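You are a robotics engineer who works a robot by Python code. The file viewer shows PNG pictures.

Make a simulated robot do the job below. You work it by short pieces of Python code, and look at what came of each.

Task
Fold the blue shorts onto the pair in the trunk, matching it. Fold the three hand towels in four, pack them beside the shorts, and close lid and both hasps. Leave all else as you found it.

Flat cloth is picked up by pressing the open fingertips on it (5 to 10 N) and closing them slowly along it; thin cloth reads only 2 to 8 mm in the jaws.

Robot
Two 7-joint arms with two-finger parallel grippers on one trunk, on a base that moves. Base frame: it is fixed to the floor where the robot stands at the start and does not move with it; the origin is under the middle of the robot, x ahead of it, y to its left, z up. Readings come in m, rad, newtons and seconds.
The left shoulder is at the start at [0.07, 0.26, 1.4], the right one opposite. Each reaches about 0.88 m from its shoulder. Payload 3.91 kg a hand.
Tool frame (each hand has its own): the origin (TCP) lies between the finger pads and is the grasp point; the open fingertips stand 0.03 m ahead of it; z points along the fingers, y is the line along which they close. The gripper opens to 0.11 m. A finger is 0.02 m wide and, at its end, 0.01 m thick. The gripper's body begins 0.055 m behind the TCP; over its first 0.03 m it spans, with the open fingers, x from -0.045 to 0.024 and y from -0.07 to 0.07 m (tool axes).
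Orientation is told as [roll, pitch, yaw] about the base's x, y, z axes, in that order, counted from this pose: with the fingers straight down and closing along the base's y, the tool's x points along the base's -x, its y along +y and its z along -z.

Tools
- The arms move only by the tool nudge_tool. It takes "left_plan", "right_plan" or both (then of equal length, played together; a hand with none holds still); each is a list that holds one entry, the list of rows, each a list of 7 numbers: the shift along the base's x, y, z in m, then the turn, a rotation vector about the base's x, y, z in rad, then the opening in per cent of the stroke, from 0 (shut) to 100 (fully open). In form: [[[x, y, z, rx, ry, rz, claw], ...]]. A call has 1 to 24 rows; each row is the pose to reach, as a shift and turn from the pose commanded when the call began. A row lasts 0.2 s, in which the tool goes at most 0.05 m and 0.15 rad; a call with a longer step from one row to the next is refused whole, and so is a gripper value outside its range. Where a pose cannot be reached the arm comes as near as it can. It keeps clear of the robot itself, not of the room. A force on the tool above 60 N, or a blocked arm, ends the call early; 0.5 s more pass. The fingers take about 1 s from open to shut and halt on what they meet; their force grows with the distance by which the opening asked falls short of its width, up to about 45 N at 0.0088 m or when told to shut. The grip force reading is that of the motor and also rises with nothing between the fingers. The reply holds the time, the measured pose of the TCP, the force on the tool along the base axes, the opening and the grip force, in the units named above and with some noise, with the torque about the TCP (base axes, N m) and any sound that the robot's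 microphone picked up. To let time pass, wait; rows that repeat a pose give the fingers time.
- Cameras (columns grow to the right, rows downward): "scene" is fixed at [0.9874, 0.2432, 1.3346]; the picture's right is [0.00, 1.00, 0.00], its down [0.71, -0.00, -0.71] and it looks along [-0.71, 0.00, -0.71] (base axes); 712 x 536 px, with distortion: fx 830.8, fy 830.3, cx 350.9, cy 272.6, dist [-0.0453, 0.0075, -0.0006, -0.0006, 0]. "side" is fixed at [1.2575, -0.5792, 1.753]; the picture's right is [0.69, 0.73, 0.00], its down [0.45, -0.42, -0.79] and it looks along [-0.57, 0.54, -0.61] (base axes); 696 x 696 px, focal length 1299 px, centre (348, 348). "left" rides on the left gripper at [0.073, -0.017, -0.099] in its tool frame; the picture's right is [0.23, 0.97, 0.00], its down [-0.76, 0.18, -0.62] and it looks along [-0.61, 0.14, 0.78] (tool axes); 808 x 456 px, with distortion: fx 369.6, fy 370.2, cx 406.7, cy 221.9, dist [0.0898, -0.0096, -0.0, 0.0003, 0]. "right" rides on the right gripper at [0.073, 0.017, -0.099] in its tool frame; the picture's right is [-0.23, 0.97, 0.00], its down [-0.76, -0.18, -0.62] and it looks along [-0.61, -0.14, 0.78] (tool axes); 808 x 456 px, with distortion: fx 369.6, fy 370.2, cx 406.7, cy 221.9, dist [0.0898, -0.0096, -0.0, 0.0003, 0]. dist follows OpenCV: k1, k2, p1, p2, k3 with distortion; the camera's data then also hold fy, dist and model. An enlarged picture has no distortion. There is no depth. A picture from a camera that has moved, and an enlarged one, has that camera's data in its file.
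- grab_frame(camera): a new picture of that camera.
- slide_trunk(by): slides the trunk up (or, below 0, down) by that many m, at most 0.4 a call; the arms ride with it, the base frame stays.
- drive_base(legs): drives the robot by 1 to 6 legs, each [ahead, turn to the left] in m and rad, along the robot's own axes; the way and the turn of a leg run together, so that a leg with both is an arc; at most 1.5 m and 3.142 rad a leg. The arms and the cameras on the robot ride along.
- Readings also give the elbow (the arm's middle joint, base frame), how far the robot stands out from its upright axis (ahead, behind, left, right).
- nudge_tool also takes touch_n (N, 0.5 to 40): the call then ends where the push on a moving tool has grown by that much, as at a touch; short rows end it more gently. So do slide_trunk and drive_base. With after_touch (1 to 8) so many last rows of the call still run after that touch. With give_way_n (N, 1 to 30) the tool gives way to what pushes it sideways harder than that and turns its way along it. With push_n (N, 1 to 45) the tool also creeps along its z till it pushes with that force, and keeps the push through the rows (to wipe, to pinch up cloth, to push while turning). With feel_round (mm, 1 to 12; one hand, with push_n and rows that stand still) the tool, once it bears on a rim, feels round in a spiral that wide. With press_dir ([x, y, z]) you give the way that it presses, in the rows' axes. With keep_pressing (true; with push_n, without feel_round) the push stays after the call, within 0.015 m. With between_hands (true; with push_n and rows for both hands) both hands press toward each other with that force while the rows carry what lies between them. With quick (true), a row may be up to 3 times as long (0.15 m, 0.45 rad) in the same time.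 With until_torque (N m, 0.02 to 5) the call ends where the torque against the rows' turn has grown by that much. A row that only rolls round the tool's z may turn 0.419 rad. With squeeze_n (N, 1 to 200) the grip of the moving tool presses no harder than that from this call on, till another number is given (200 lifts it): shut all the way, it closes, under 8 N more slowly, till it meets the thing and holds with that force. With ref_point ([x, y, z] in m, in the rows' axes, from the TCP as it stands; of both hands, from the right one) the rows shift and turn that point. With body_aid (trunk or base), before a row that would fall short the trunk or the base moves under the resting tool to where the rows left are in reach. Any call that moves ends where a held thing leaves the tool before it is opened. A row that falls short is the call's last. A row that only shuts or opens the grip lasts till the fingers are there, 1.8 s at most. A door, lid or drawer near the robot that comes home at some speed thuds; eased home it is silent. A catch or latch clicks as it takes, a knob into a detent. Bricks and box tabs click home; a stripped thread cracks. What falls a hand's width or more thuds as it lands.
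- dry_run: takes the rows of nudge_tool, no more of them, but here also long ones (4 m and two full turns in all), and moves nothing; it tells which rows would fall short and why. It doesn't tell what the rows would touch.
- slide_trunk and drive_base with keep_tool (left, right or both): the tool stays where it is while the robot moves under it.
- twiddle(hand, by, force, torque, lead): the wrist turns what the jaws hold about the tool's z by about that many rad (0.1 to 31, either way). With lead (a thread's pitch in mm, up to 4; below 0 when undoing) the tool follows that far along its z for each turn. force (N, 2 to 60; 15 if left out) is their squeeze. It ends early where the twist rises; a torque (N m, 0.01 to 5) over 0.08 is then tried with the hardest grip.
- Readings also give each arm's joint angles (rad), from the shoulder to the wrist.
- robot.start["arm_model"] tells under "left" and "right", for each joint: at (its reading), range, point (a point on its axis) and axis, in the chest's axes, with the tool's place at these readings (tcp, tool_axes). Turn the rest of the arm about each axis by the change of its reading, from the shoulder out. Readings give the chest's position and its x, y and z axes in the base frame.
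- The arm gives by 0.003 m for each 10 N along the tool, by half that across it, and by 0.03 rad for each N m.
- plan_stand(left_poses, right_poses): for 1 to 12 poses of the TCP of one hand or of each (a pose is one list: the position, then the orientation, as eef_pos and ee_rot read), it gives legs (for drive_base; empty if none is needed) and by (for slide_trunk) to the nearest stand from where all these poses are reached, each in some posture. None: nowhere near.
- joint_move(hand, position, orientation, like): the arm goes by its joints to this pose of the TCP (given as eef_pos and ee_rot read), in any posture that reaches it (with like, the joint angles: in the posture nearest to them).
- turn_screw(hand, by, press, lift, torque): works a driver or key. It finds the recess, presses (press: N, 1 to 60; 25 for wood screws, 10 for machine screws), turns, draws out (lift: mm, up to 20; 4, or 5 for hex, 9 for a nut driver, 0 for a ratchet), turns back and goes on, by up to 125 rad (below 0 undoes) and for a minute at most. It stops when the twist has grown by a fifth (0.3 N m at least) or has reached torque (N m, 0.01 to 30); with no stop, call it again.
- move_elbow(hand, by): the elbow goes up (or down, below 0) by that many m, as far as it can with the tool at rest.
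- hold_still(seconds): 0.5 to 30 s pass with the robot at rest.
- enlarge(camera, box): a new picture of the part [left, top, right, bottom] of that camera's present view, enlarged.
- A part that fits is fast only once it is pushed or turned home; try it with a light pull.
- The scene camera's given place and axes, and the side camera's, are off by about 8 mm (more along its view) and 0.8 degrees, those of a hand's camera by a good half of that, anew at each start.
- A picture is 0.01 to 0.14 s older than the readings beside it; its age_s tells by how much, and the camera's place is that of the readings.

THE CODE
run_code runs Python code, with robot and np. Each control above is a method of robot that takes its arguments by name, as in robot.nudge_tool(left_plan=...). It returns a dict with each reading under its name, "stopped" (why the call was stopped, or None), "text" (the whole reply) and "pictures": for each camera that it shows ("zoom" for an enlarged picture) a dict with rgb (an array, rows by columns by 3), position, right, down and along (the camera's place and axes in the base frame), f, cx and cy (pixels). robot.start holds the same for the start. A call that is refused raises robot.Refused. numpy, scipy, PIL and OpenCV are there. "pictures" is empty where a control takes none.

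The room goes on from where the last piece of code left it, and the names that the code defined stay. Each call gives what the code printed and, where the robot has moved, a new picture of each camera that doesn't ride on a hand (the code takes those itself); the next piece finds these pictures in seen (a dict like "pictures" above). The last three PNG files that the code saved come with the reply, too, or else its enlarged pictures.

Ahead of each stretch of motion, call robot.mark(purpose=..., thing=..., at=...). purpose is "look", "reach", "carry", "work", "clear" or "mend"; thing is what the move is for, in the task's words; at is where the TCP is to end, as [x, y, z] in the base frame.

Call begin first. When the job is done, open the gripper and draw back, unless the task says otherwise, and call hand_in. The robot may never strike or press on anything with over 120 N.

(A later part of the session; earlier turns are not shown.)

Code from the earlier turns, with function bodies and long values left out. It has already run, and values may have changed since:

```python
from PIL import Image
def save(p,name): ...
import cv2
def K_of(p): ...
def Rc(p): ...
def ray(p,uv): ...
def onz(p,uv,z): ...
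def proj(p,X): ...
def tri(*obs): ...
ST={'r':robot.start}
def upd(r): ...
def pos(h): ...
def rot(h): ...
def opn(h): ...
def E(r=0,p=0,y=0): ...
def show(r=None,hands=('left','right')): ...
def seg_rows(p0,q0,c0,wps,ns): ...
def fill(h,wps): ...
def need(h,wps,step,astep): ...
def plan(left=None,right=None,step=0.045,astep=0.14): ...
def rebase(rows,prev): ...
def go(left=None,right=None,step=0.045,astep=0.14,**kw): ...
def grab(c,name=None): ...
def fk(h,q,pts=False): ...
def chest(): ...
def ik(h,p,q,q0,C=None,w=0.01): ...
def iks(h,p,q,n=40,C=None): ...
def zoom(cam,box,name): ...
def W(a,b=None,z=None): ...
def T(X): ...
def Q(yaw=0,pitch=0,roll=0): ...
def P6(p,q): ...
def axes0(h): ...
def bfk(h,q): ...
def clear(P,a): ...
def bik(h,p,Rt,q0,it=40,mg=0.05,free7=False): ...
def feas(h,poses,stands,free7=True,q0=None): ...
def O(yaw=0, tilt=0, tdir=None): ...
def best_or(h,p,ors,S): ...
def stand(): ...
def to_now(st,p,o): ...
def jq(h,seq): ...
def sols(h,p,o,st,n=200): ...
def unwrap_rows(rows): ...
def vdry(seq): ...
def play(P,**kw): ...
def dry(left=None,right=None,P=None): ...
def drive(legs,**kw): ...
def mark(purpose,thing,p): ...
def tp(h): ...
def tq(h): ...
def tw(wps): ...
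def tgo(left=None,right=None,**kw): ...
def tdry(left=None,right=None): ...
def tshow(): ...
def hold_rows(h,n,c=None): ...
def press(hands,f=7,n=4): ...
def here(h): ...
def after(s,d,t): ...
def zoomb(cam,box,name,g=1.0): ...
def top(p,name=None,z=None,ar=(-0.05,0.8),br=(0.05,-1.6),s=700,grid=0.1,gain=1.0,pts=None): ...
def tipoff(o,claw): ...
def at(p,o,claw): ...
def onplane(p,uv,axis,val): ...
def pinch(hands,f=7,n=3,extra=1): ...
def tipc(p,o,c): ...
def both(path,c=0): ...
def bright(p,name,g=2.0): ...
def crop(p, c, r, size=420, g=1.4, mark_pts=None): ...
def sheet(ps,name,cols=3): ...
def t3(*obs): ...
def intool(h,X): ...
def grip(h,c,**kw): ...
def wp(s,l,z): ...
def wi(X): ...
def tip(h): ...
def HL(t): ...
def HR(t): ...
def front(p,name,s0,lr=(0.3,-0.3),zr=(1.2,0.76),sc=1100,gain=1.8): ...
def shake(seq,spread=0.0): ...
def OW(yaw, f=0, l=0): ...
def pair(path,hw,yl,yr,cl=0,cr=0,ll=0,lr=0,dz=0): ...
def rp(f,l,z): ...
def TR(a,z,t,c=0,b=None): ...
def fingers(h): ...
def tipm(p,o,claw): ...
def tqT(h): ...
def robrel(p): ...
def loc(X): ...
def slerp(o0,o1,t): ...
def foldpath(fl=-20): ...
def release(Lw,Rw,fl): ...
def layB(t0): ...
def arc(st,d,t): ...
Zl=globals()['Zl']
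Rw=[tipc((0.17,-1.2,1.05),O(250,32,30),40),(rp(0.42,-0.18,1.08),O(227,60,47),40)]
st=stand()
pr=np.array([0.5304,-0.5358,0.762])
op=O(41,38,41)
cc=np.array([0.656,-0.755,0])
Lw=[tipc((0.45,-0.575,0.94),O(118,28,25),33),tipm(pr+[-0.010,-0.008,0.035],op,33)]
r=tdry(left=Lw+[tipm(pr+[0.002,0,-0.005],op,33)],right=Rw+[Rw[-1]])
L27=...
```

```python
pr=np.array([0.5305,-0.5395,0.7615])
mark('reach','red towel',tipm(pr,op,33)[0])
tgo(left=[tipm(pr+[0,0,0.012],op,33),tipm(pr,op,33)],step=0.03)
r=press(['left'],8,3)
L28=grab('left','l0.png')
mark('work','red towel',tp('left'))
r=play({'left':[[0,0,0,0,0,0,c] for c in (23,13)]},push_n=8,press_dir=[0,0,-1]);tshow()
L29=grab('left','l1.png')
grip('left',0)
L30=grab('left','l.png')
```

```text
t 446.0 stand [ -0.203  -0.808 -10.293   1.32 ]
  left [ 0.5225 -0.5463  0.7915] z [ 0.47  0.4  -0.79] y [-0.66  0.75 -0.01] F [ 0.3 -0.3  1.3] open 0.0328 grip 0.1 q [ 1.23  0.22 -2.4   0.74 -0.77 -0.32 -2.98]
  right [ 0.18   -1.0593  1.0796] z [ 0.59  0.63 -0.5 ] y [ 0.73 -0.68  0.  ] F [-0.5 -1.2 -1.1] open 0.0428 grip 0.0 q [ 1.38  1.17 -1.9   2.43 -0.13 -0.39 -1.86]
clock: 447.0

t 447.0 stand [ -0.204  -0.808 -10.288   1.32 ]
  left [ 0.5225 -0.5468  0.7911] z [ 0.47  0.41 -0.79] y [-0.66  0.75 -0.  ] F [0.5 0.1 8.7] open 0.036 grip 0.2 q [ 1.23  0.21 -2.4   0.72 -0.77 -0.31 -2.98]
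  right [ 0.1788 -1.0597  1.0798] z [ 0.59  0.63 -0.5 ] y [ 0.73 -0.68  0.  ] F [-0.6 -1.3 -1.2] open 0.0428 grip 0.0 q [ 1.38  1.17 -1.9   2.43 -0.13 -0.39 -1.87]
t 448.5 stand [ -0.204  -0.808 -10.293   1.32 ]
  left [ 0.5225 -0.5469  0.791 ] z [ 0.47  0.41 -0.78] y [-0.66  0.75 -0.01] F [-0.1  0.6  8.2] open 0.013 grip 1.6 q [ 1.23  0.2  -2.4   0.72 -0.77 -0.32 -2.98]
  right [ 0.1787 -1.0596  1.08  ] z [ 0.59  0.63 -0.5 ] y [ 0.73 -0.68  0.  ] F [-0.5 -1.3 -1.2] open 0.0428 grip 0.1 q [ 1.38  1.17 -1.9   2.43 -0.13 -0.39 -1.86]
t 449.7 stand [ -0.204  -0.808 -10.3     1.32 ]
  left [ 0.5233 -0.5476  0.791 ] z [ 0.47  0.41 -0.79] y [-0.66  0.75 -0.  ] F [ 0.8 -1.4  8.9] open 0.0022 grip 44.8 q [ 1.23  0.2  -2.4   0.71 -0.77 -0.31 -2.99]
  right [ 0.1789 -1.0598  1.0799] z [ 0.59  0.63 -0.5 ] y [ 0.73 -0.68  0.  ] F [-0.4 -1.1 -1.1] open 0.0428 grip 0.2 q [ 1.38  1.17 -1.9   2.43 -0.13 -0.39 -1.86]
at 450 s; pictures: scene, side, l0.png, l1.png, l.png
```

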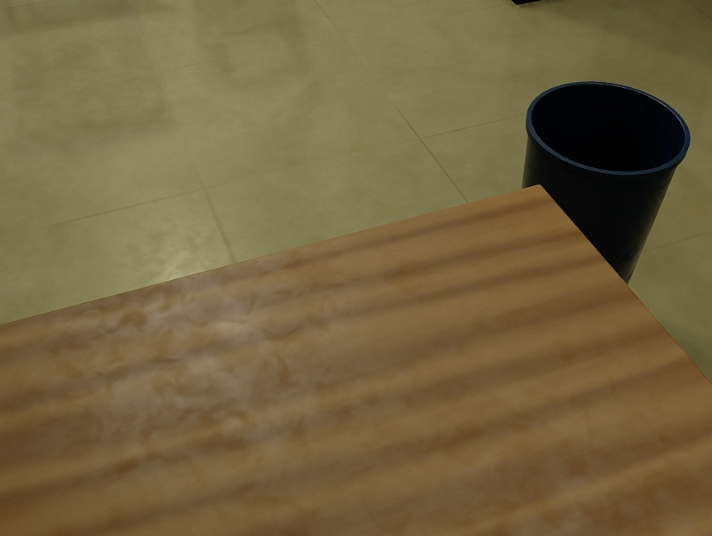

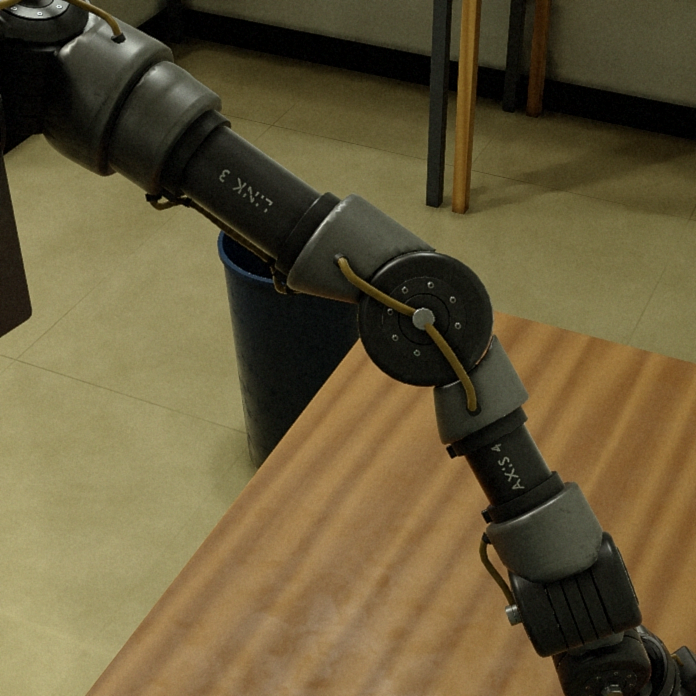

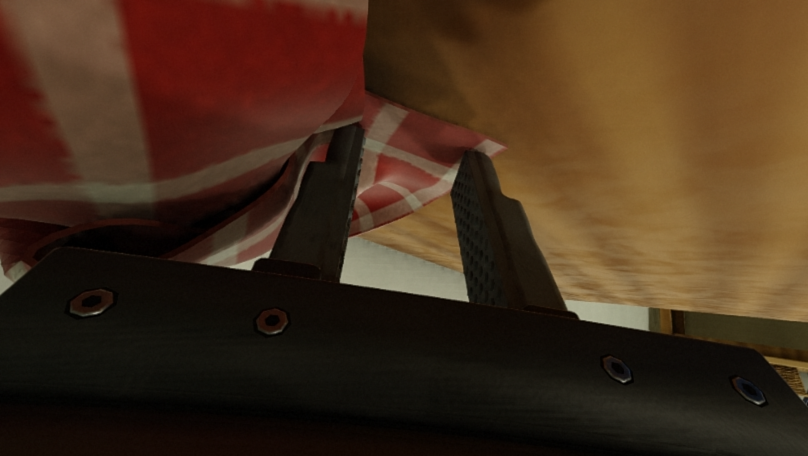

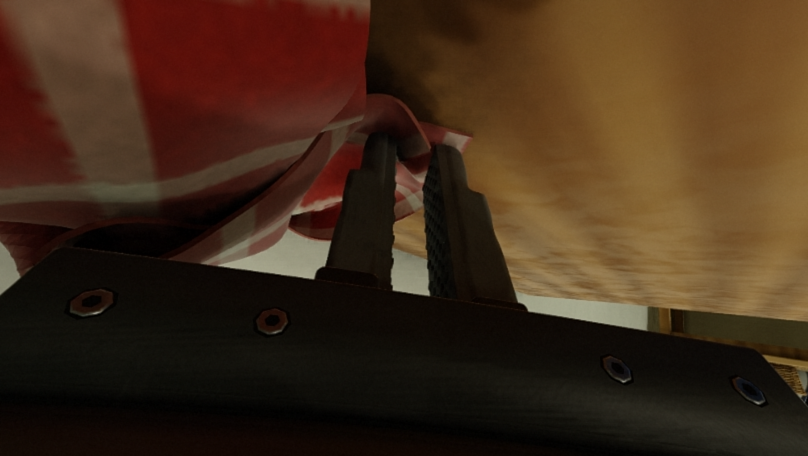

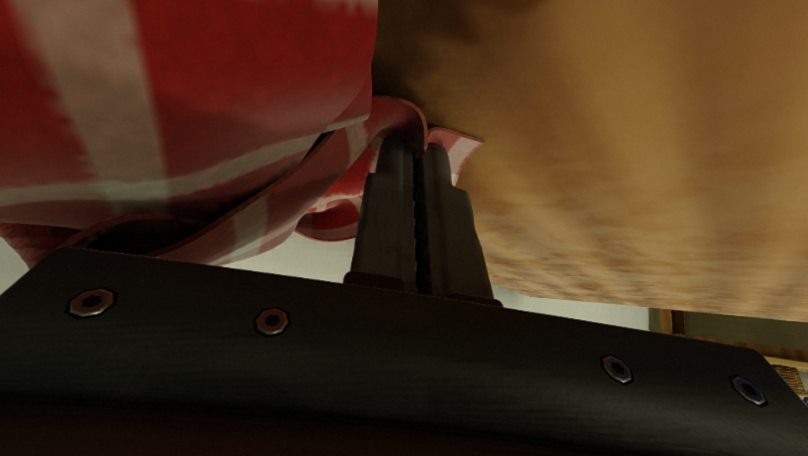

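```python
p0=tip('left');tl=np.array([0.225,-0.43,1.262])
def hang(h,f=36,sd=20):
    v=f*np.array([np.cos(np.radians(h)),np.sin(np.radians(h))])+sd*np.array([np.cos(np.radians(h+95)),np.sin(np.radians(h+95))])
    return O(h,float(np.hypot(*v)),float(np.degrees(np.arctan2(v[1],v[0]))))
Lw=[tipc(p0+[-0.012,-0.003,0.05],O(43,37,43),0),tipc((0.47,-0.53,0.95),O(90,14,80),0),tipc((0.40,-0.51,1.1),O(150,16,215),0),tipc((0.31,-0.47,1.22),hang(200,28,18),0),tipc(tl,hang(220),0)]
tdry(left=Lw)
st=stand()
vdry([(st,{'left':w}) for w in Lw]+[(np.array([st[0],st[1],h,st[3]]),{'left':Lw[-1]}) for h in (5,20,35)])
```

```text
left hand would fall short: row 19 (row 19: joint 3, 5 at its end (1 is at the shoulder); short by 0.053 m and 0.175 rad; another posture of the arm reaches the last pose; with body_aid the robot looks for a place from which the rows are in reach)
left hand would fall short: row 5 (row 5: joint 3, 5 at its end (1 is at the shoulder); short by 0.054 m and 0.175 rad; another posture of the arm reaches the last pose; with body_aid the robot looks for a place from which the rows are in reach)
at 450 s; pictures: scene, side
```

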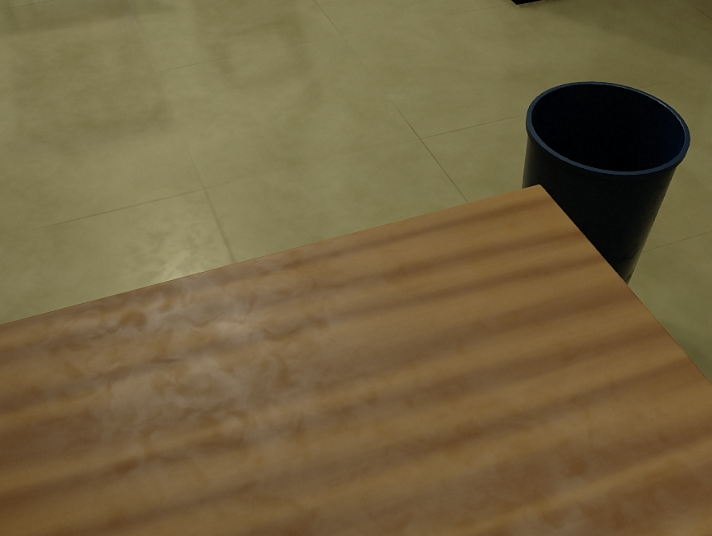

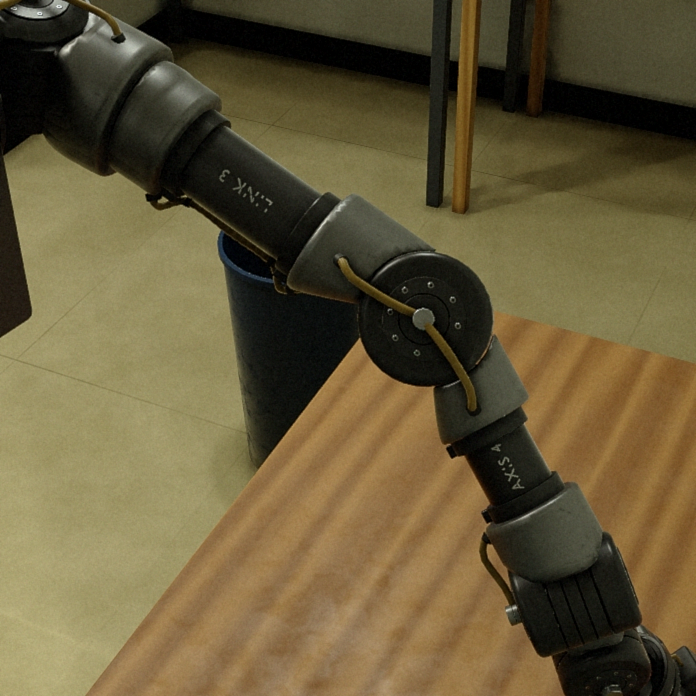

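```python
def rotabout(p,deg):
    c=st[:2];a=np.radians(deg);d=np.array(p[:2])-c
    return np.array([c[0]+d[0]*np.cos(a)-d[1]*np.sin(a),c[1]+d[0]*np.sin(a)+d[1]*np.cos(a),p[2]])
t1=rotabout(tl,-18);print(t1)
Lw=[tipc(p0+[-0.012,-0.003,0.05],O(43,37,43),0),tipc((0.48,-0.545,0.95),O(88,14,80),0),tipc((0.43,-0.555,1.1),O(142,16,205),0),tipc((0.36,-0.57,1.22),hang(188,28,18),0),tipc(t1,hang(202),0)]
r=tdry(left=Lw)
r2=vdry([(st,{'left':w}) for w in Lw]+[(np.array([st[0],st[1],h,st[3]]),{'left':tipc(tl,hang(220),0)}) for h in (8,20,35)])
if 'every row' in r['text'] and 'every row' in r2['text']:
    mark('carry','red towel',tipc(tl,hang(220),0)[0])
    r=tgo(left=Lw)
    if not r['stopped'] and opn('left')>0.0005:
        drive([(0,18)])
        drive([(0,35-stand()[2])],keep_tool='left')
    tshow();print('elbow',T(np.array(ST['r']['right_elbow'])))
    L31=grab('left','l.png');R31=grab('right','r.png')
```

```text
[ 0.3208 -0.581   1.262 ]
every row is in reach
every row is in reach
t 456.6 stand [ -0.201  -0.808 -10.293   1.321]
  left [ 0.3318 -0.5644  1.2817] z [-0.39 -0.5  -0.77] y [ 0.44 -0.84  0.32] F [ 0.6  0.2 -0.6] open 0.0018 grip 44.8 q [ 2.32  0.78 -2.28  1.52 -1.33  1.19 -0.32]
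  right [ 0.1806 -1.0596  1.0792] z [ 0.59  0.63 -0.5 ] y [ 0.73 -0.68  0.  ] F [-0.2 -1.5 -1.2] open 0.0428 grip 0.1 q [ 1.38  1.17 -1.9   2.43 -0.13 -0.39 -1.87]
drive None [-0.2027 -0.8066  7.6153  1.3206]
drive None [-0.2022 -0.8073 35.1783  1.3206]
t 463.4 stand [-0.202 -0.807 35.178  1.321]
  left [ 0.2285 -0.4107  1.2814] z [-0.21 -0.6  -0.77] y [ 0.69 -0.66  0.32] F [ 0.6  0.2 -0.3] open 0.0018 grip 45.1 q [ 2.11 -0.06 -2.54  0.87 -0.88  1.72 -0.33]
  right [ 0.2455 -0.7112  1.0796] z [-0.05  0.87 -0.5 ] y [1.   0.05 0.  ] F [ 0.5 -1.3 -1. ] open 0.0428 grip 0.2 q [ 1.37  1.17 -1.88  2.42 -0.14 -0.36 -1.87]
elbow [ 0.3373 -1.1573  1.276 ]
at 464 s; pictures: scene, side, l.png, r.png
```

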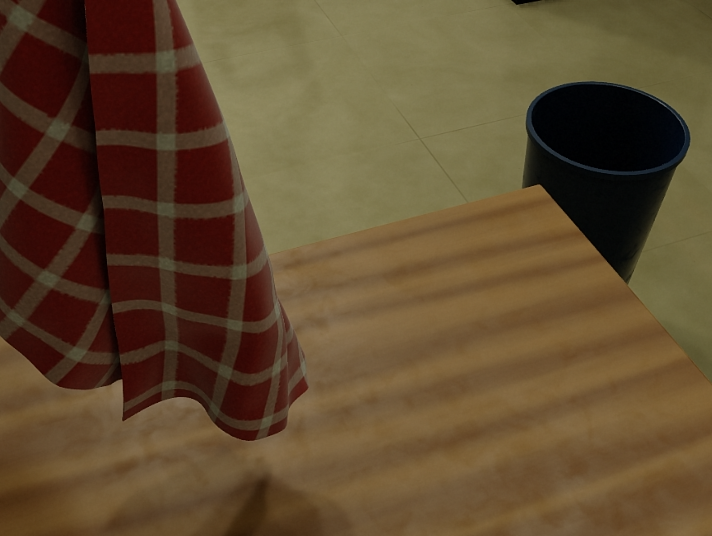

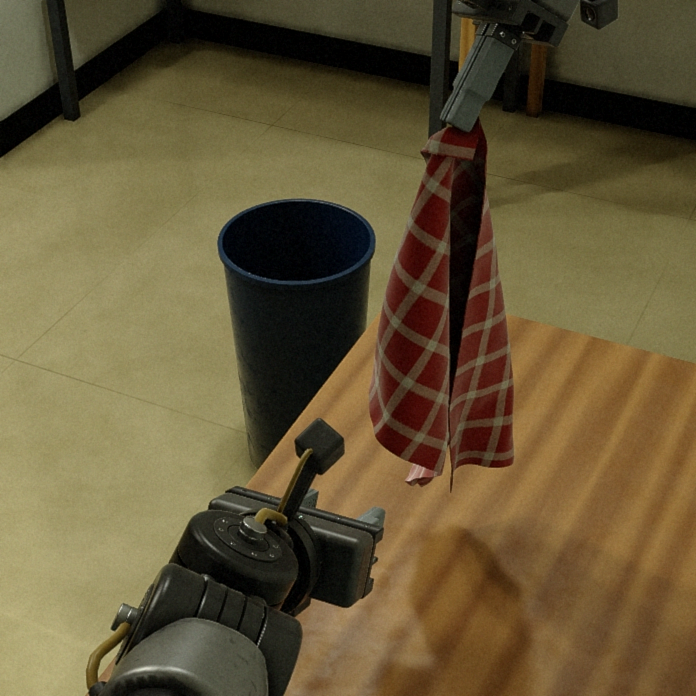

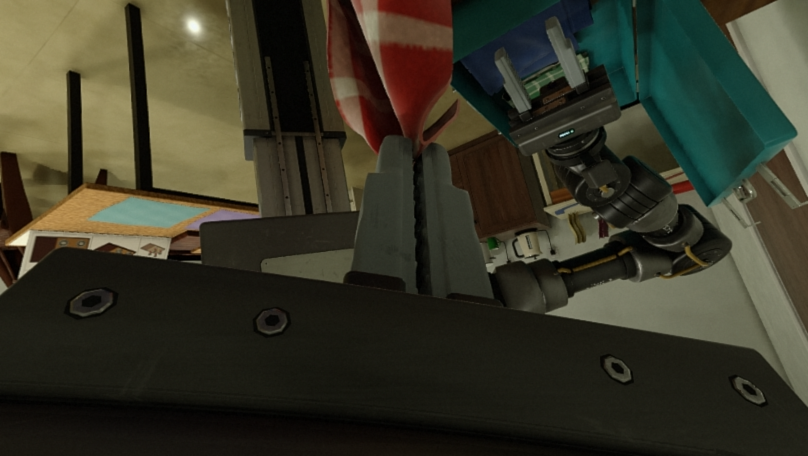

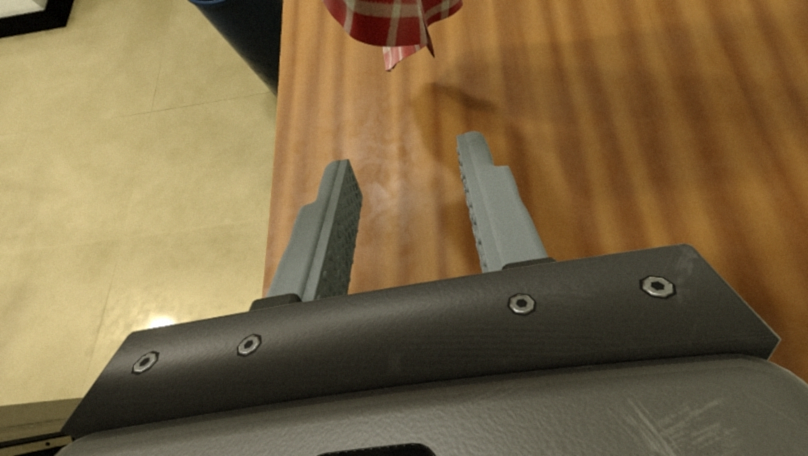

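```python
C31=grab('scene');S31=grab('side');R31=grab('right')
Zs=zoomb('side',[360,360,530,530],'zs.png',1.7)
Zc=zoomb('scene',[0,270,320,510],'zc.png',2.0)
Zr=zoomb('right',[310,0,490,102],'zr.png',1.6)
```

```text
at 469 s; pictures: zs.png, zc.png, zr.png
```

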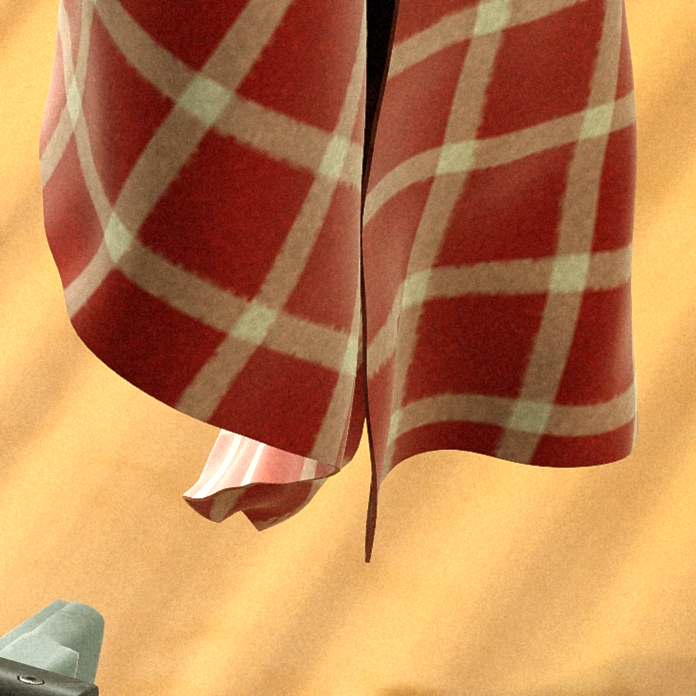

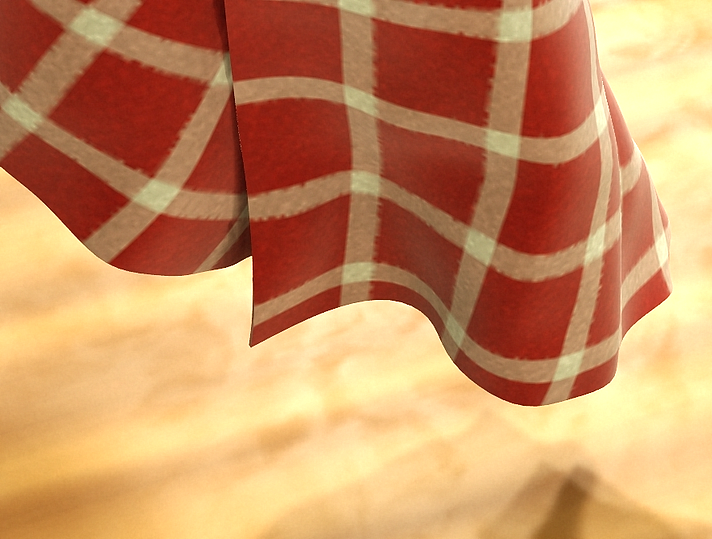

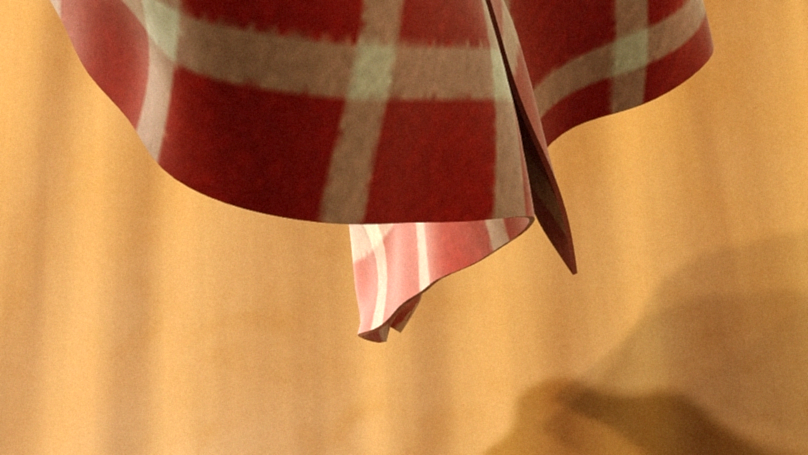

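```python
print('K');K=t3((Zs,(367,562)),(Zc,(250,346)),(Zr,(575,273)));t3((Zc,(250,346)),(Zr,(575,273)))
print('s1');t3((Zs,(383,478)),(Zc,(355,302)));print('s2');t3((Zs,(515,458)),(Zc,(448,352)),(Zr,(628,110)))
print('lobe fold');t3((Zs,(338,472)),(Zr,(533,220)))
print('lobe stripe');t3((Zs,(325,462)),(Zr,(513,218)),(Zc,(100,258)));t3((Zs,(195,415)),(Zr,(342,222)))
print('lobe stripe2');t3((Zs,(325,462)),(Zr,(513,218)),(Zc,(205,272)))
print('diag');t3((Zs,(183,497)),(Zr,(358,335)))
print(tip('left'))
```

```text
K
[ 0.2573 -0.4833  0.8986] [0.0046, 0.0003, 0.0048]
[ 0.258  -0.4823  0.9022] [0.0021, 0.0021]
s1
[ 0.2483 -0.4529  0.8904] [0.0013, 0.0013]
s2
[ 0.274  -0.4307  0.8917] [0.0036, 0.0009, 0.0043]
lobe fold
[ 0.2499 -0.4856  0.922 ] [0.0018, 0.0018]
lobe stripe
[ 0.2519 -0.5108  0.9476] [0.0037, 0.0047, 0.0016]
[ 0.2093 -0.4728  0.916 ] [0.0043, 0.0043]
lobe stripe2
[ 0.2473 -0.4883  0.9256] [0.0012, 0.0026, 0.0015]
diag
[ 0.1999 -0.4539  0.866 ] [0.0018, 0.0018]
[ 0.2221 -0.4286  1.2582]
at 469 s; pictures: none, as the robot has not moved
```

```python
ph=106;v=np.array([np.cos(np.radians(ph)),np.sin(np.radians(ph)),0]);lat=np.array([-v[1],v[0],0]);o=O(ph+180,88,ph)
K=np.array([0.258,-0.483,0.901])
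Rw=[tipc(K-0.13*v+[0,0,0.03],O(282,78,102),38),tipc(K-0.07*v,o,38),tipc(K-0.035*v,o,38)]
r=tdry(right=Rw+[tipc(K+0.028*v,o,38)])
if 'every row' in r['text']:
    mark('reach','red towel',Rw[-1][0])
    tgo(right=Rw)
    print('elbow',T(np.array(ST['r']['right_elbow'])))
    R32=grab('right','r.png');C32=grab('scene');S32=grab('side')
    Zc=zoomb('scene',[0,310,240,490],'zc.png',2.0)
```

```text
every row is in reach
t 471.2 stand [-0.203 -0.807 35.153  1.32 ]
  left [ 0.2284 -0.4106  1.2816] z [-0.21 -0.6  -0.77] y [ 0.68 -0.66  0.32] F [0.4 0.3 0.1] open 0.0018 grip 44.8 q [ 2.11 -0.06 -2.54  0.87 -0.87  1.73 -0.33]
  right [ 0.2757 -0.5455  0.9024] z [-0.28  0.96 -0.04] y [0.96 0.28 0.  ] F [ 0.4 -1.9 -1.6] open 0.0428 grip 0.2 q [ 0.84  0.54 -1.77  1.31  0.44  0.5  -2.1 ]
elbow [ 0.305  -0.9753  1.088 ]
at 472 s; pictures: scene, side, r.png, zc.png
```

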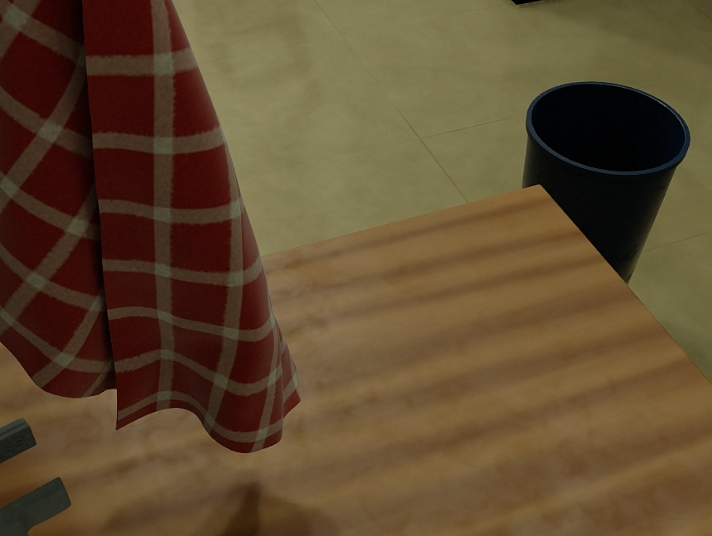

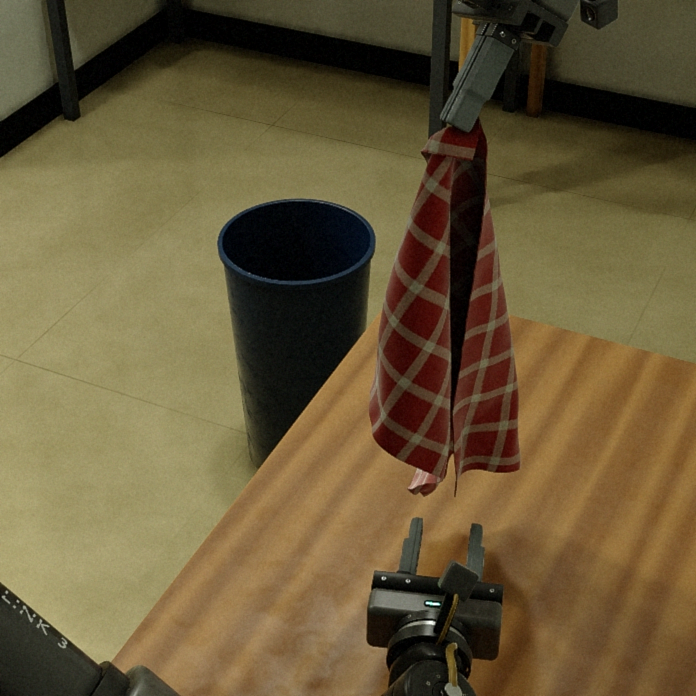

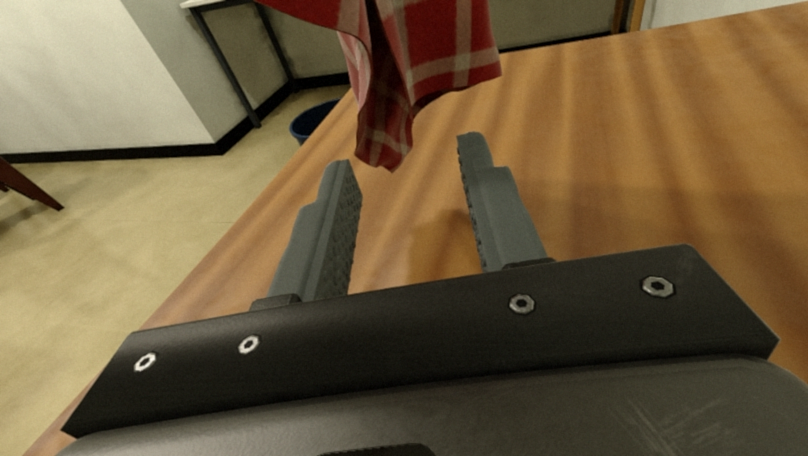

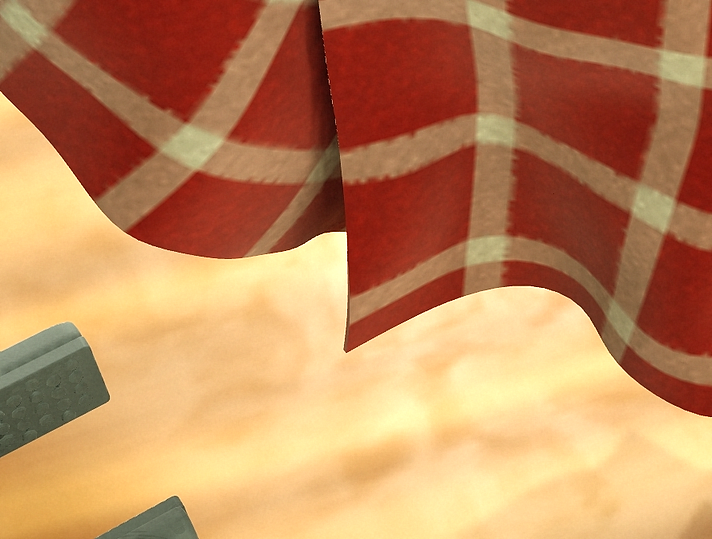

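```python
Zr=zoomb('right',[300,10,520,190],'zr.png',1.9)
Zs=zoomb('side',[385,430,505,550],'zs.png',1.7)
for nm,Z in (('zs.png',Zs),('zc.png',Zc)):
    im=np.array(Image.open(nm))
    for f in fingers('right'):
        u=proj(Z,W(f));cv2.circle(im,(int(u[0]),int(u[1])),3,(255,0,255),-1)
    Image.fromarray(im).save(nm)
```

```text
at 473 s; pictures: zr.png, zs.png, zc.png
```

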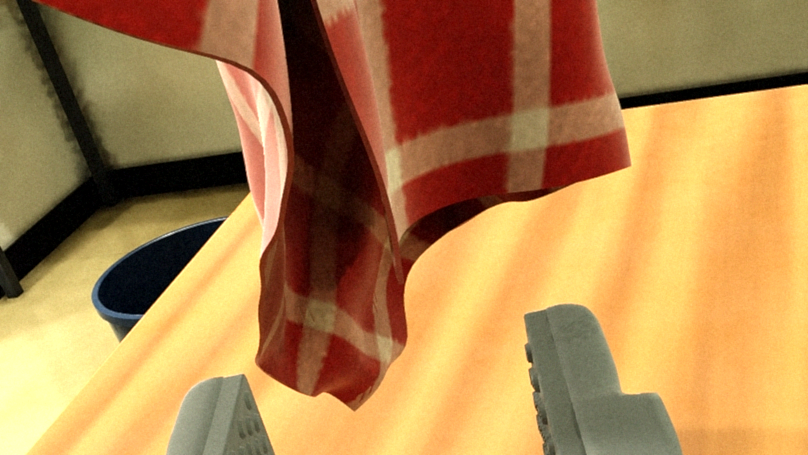

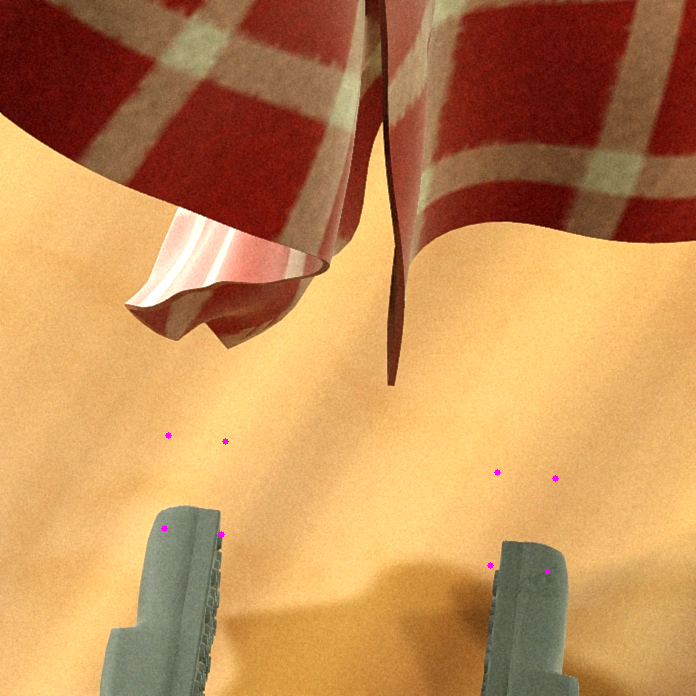

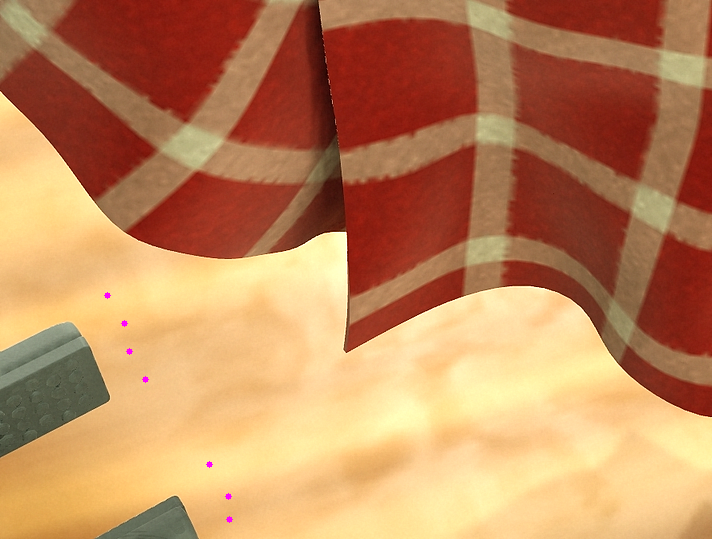

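```python
def locr(X):
    d=np.array(X)-tip('right');return np.array([d@v,d@lat,X[2]]).round(4)
oc=np.array([36,-22]);os_=np.array([-4,-71])
K=t3((Zc,np.array((346,351))+oc),(Zs,np.array((391,385))+os_),(Zr,(401,283)));print('K',locr(K))
X=t3((Zc,np.array((485,291))+oc),(Zs,np.array((412,255))+os_),(Zr,(401,235)));print('s1',locr(X))
X=t3((Zs,np.array((126,305))+os_),(Zr,(256,360)));print('diag fold',locr(X))
X=t3((Zs,np.array((229,348))+os_),(Zr,(354,411)));print('diag corner',locr(X))
X=t3((Zs,np.array((326,266))+os_),(Zr,(262,80)));print('lobe tip',locr(X))
X=t3((Zs,np.array((215,286))+os_),(Zr,(262,262)));print('lobe hem',locr(X))
```

```text
[ 0.2554 -0.4725  0.8973] [0.0013, 0.0015, 0.0002]
K [ 0.0458 -0.0008  0.8973]
[ 0.246  -0.4402  0.8931] [0.0024, 0.0029, 0.0011]
s1 [ 0.0794 -0.0007  0.8931]
[ 0.1917 -0.4309  0.8562] [0.0008, 0.0008]
diag fold [0.1034 0.049  0.8562]
[ 0.1938 -0.3867  0.8084] [0.0002, 0.0002]
diag corner [0.1452 0.0348 0.8084]
[ 0.2505 -0.4952  0.9427] [0.0002, 0.0002]
lobe tip [0.0253 0.0102 0.9427]
[ 0.2202 -0.4615  0.8982] [0.0013, 0.0013]
lobe hem [0.066  0.03   0.8982]
at 473 s; pictures: none, as the robot has not moved
```

```python
g=tip('right')+0.071*v-0.002*lat;g[2]=0.9055
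mark('reach','red towel',tipc(g,o,0)[0])
tgo(right=[tipc(g-0.04*v,o,28),tipc(g,o,26)],step=0.03)
R33=grab('right','r0.png')
mark('work','red towel',tp('right'))
grip('right',0)
R34=grab('right','r.png');Zc=zoomb('scene',[0,310,240,490],'zc.png',2.0)
```

```text
t 474.5 stand [-0.202 -0.808 35.153  1.32 ]
  left [ 0.2287 -0.4114  1.2818] z [-0.21 -0.6  -0.77] y [ 0.69 -0.66  0.32] F [ 0.5  0.5 -0.1] open 0.0018 grip 44.4 q [ 2.11 -0.06 -2.54  0.87 -0.87  1.73 -0.33]
  right [ 0.2578 -0.4771  0.9062] z [-0.27  0.96 -0.03] y [0.96 0.27 0.  ] F [ 0.4 -2.  -1.5] open 0.0299 grip 0.1 q [ 0.85  0.38 -1.74  1.19  0.4   0.45 -2.09]
t 475.8 stand [-0.202 -0.807 35.158  1.32 ]
  left [ 0.2286 -0.4108  1.2816] z [-0.21 -0.6  -0.77] y [ 0.69 -0.66  0.32] F [ 0.3  0.5 -0.1] open 0.0018 grip 45.2 q [ 2.11 -0.06 -2.54  0.87 -0.87  1.73 -0.33]
  right [ 0.2582 -0.4774  0.9062] z [-0.27  0.96 -0.04] y [0.96 0.27 0.  ] F [ 0.4 -1.9 -1.4] open 0.0018 grip 45.1 q [ 0.85  0.39 -1.74  1.2   0.4   0.45 -2.09]
at 476 s; pictures: scene, side, r0.png, r.png, zc.png
```

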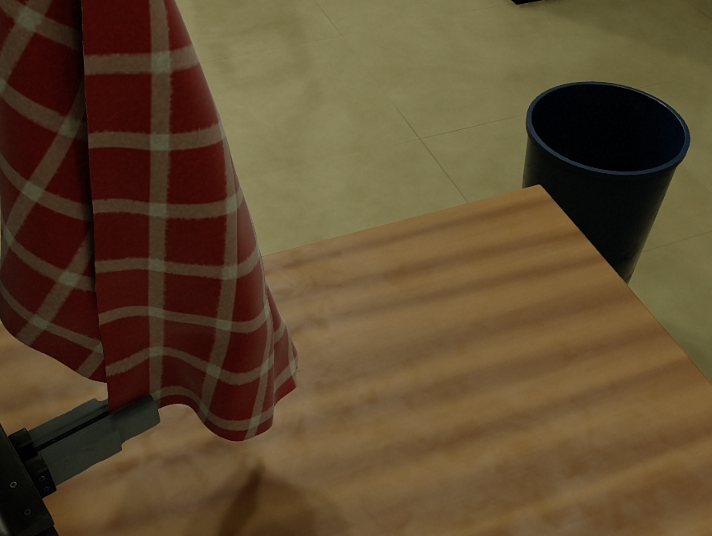

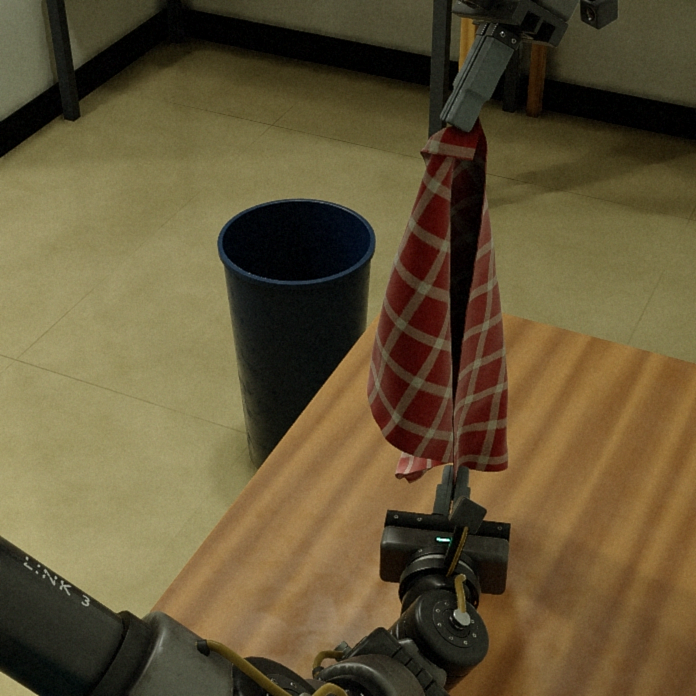

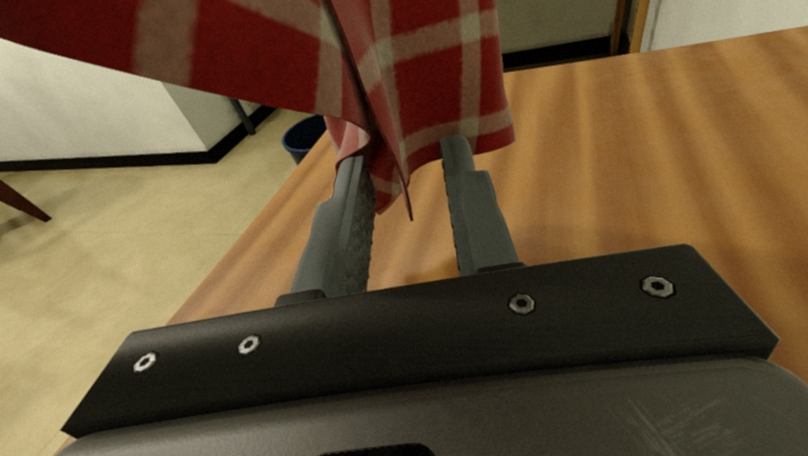

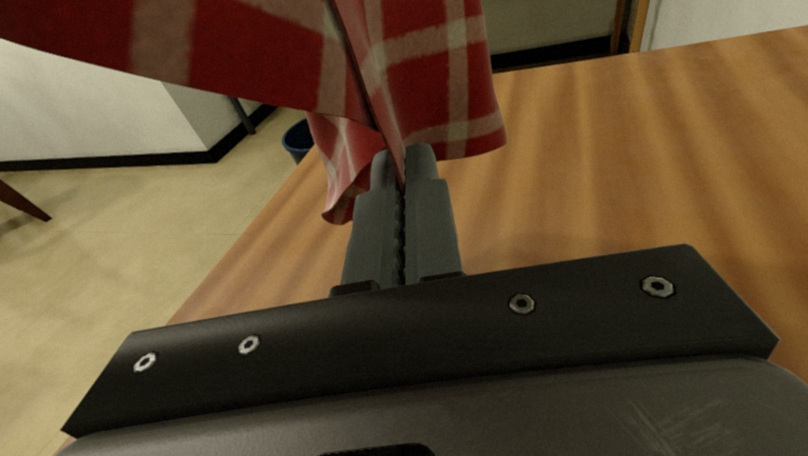

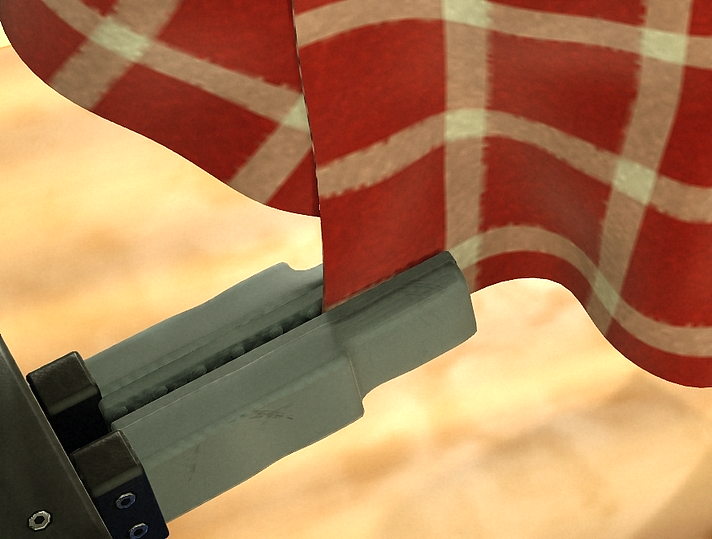

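```python
c0=(tip('left')+tip('right'))/2;h0=(tip('left')-tip('right'))/2;print(np.linalg.norm(h0))
c1=wp(0.06,-0.015,1.108);h1=wp(0.06,0.162,1.113)-c1
oL1=OW(90,0,-50);oR1=OW(270,4,6)
Lw=[];Rw=[]
for t in (0.2,0.4,0.6,0.8,1.0):
    c=c0+(c1-c0)*t;d=h0/np.linalg.norm(h0)*np.cos(t*np.pi/2)+h1/np.linalg.norm(h1)*np.sin(t*np.pi/2);d/=np.linalg.norm(d)
    rr=0.177 if t==1 else 0.17
    Lw.append(tipc(c+d*rr,slerp(tq('left'),oL1,t),0));Rw.append(tipc(c-d*rr,slerp(tq('right'),oR1,t),0))
r=tdry(left=Lw,right=Rw)
if 'every row' in r['text']:
    mark('work','red towel',Rw[-1][0])
    tgo(left=Lw,right=Rw)
    print('elbow',T(np.array(ST['r']['right_elbow'])))
    C35=grab('scene');S35=grab('side');L35=grab('left','l.png');R35=grab('right','r.png')
    front(C35,'f.png',0.06,gain=2.0)
```

```text
0.17747551565576736
every row is in reach
t 480.6 stand [-0.202 -0.807 35.158  1.32 ]
  left [ 0.2279 -0.2466  1.1323] z [ 0.33 -0.69 -0.64] y [-0.91 -0.42 -0.  ] F [ 0.7  0.4 -0.3] open 0.0018 grip 45.4 q [ 1.78  0.46 -2.37  0.96 -0.06  1.22 -1.91]
  right [ 0.3844 -0.5915  1.1326] z [ 0.02  0.13 -0.99] y [0.91 0.41 0.07] F [ 0.8 -0.3 -0.4] open 0.0018 grip 44.9 q [ 2.    0.31 -2.13  1.52 -1.04  0.39 -1.72]
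elbow [ 0.3351 -0.8561  1.46  ]
at 481 s; pictures: scene, side, l.png, r.png, f.png
```

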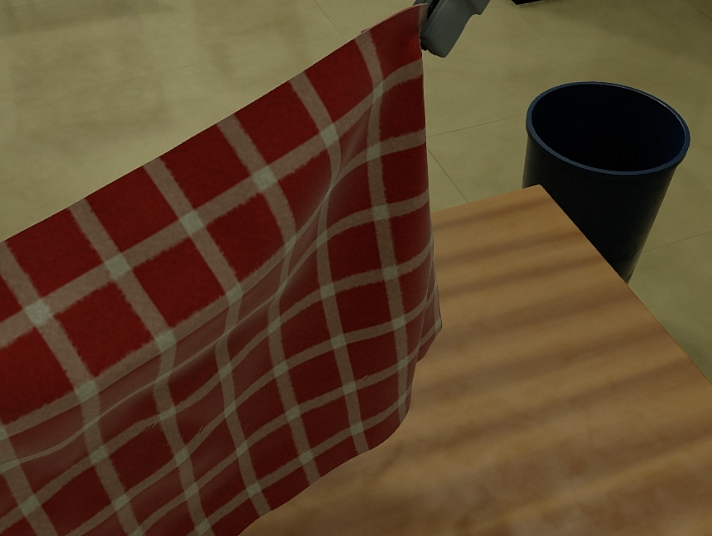

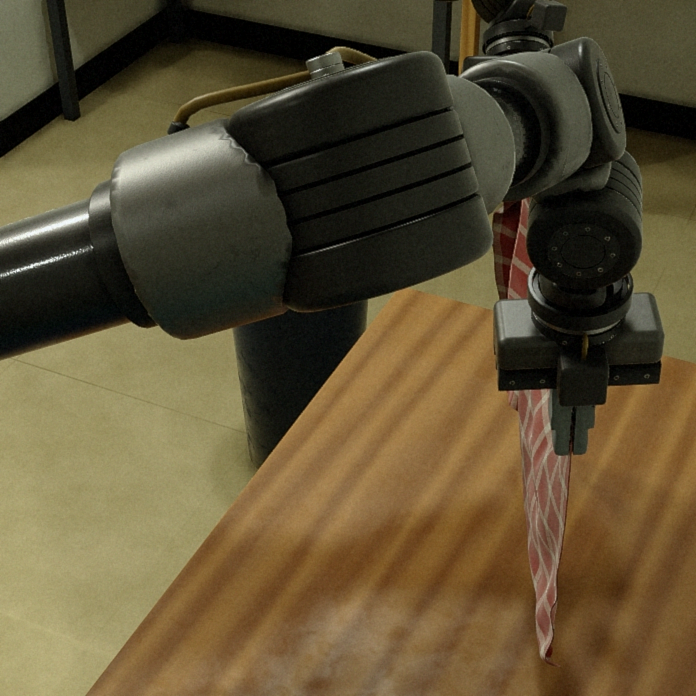

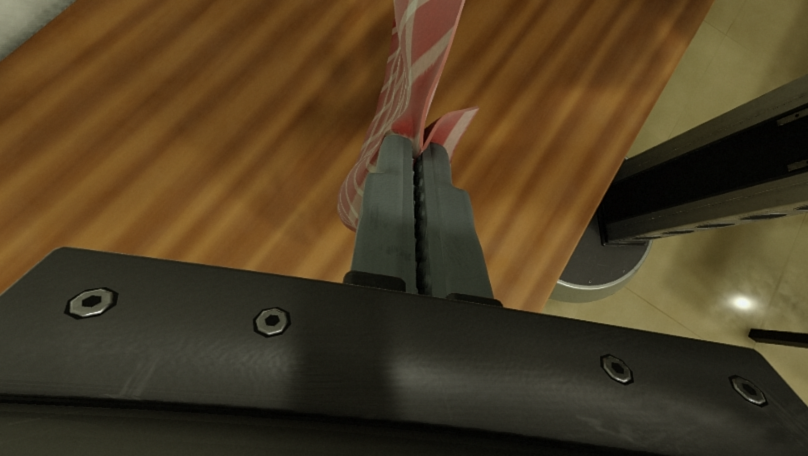

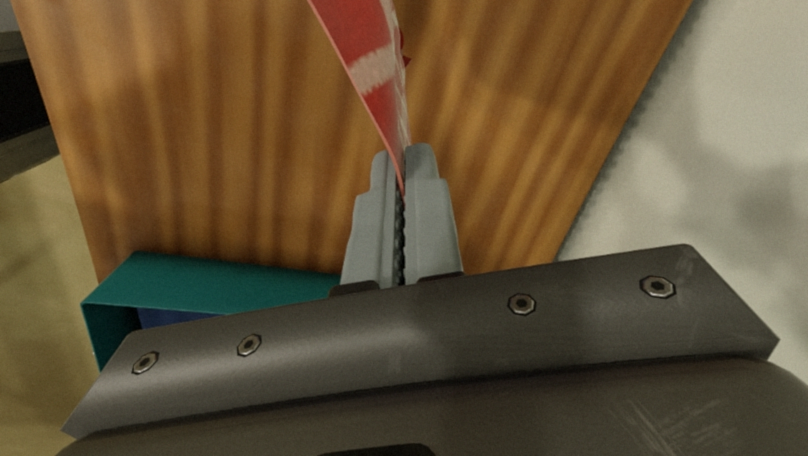

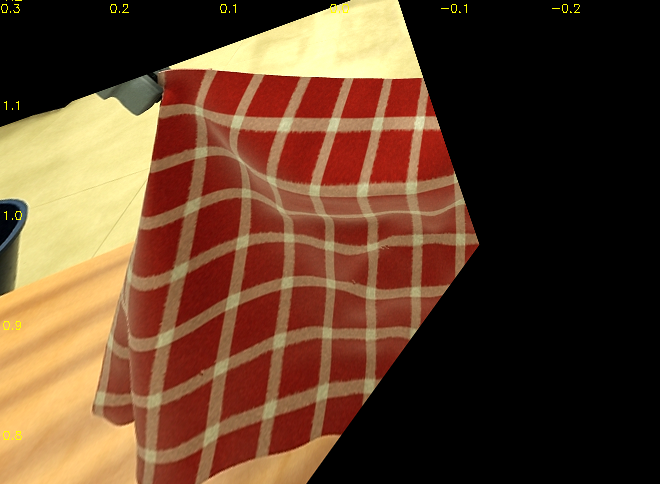

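```python
path=[(0.075,1.06),(0.05,1.03),(-0.02,0.997),(-0.105,0.934),(-0.137,0.904)]
lL,lR=0.165,-0.195
Lw=[tipc(wp(s,lL,z+0.01),OW(90,0,-50),0) for s,z in path]
Rw=[tipc(wp(s,lR,z-0.003),OW(270,0,4),0) for s,z in path]
r=tdry(left=Lw,right=Rw)
if 'every row' in r['text']:
    mark('work','red towel',Rw[-1][0])
    tgo(left=Lw,right=Rw,step=0.035)
    print('elbow',T(np.array(ST['r']['right_elbow'])))
    C36=grab('scene');S36=grab('side');L36=grab('left','l.png');R36=grab('right','r.png')
    i1=top(C36,None,z=0.763,ar=(-0.05,0.5),br=(-0.15,-0.75),s=1000,grid=0.05,gain=1.8)
    i2=top(S36,None,z=0.763,ar=(-0.05,0.5),br=(-0.15,-0.75),s=1000,grid=0.05,gain=1.5)
    Image.fromarray(np.hstack([i1,i2])).save('t.png')
```

```text
every row is in reach
t 486.3 stand [-0.203 -0.807 35.158  1.321]
  left [ 0.0461 -0.3273  0.9333] z [ 0.32 -0.7  -0.64] y [-0.91 -0.42  0.  ] F [ 0.8  0.3 -0.1] open 0.0018 grip 44.9 q [ 1.48  0.84 -2.22  1.59 -0.32  0.65 -2.42]
  right [ 0.2094 -0.6772  0.9312] z [-0.02  0.06 -1.  ] y [0.9  0.43 0.  ] F [ 0.6 -0.1 -0.3] open 0.0018 grip 44.5 q [ 1.63  0.28 -2.18  2.04 -0.94 -0.23 -1.3 ]
elbow [ 0.3545 -0.8336  1.324 ]
at 487 s; pictures: scene, side, l.png, r.png, t.png
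```

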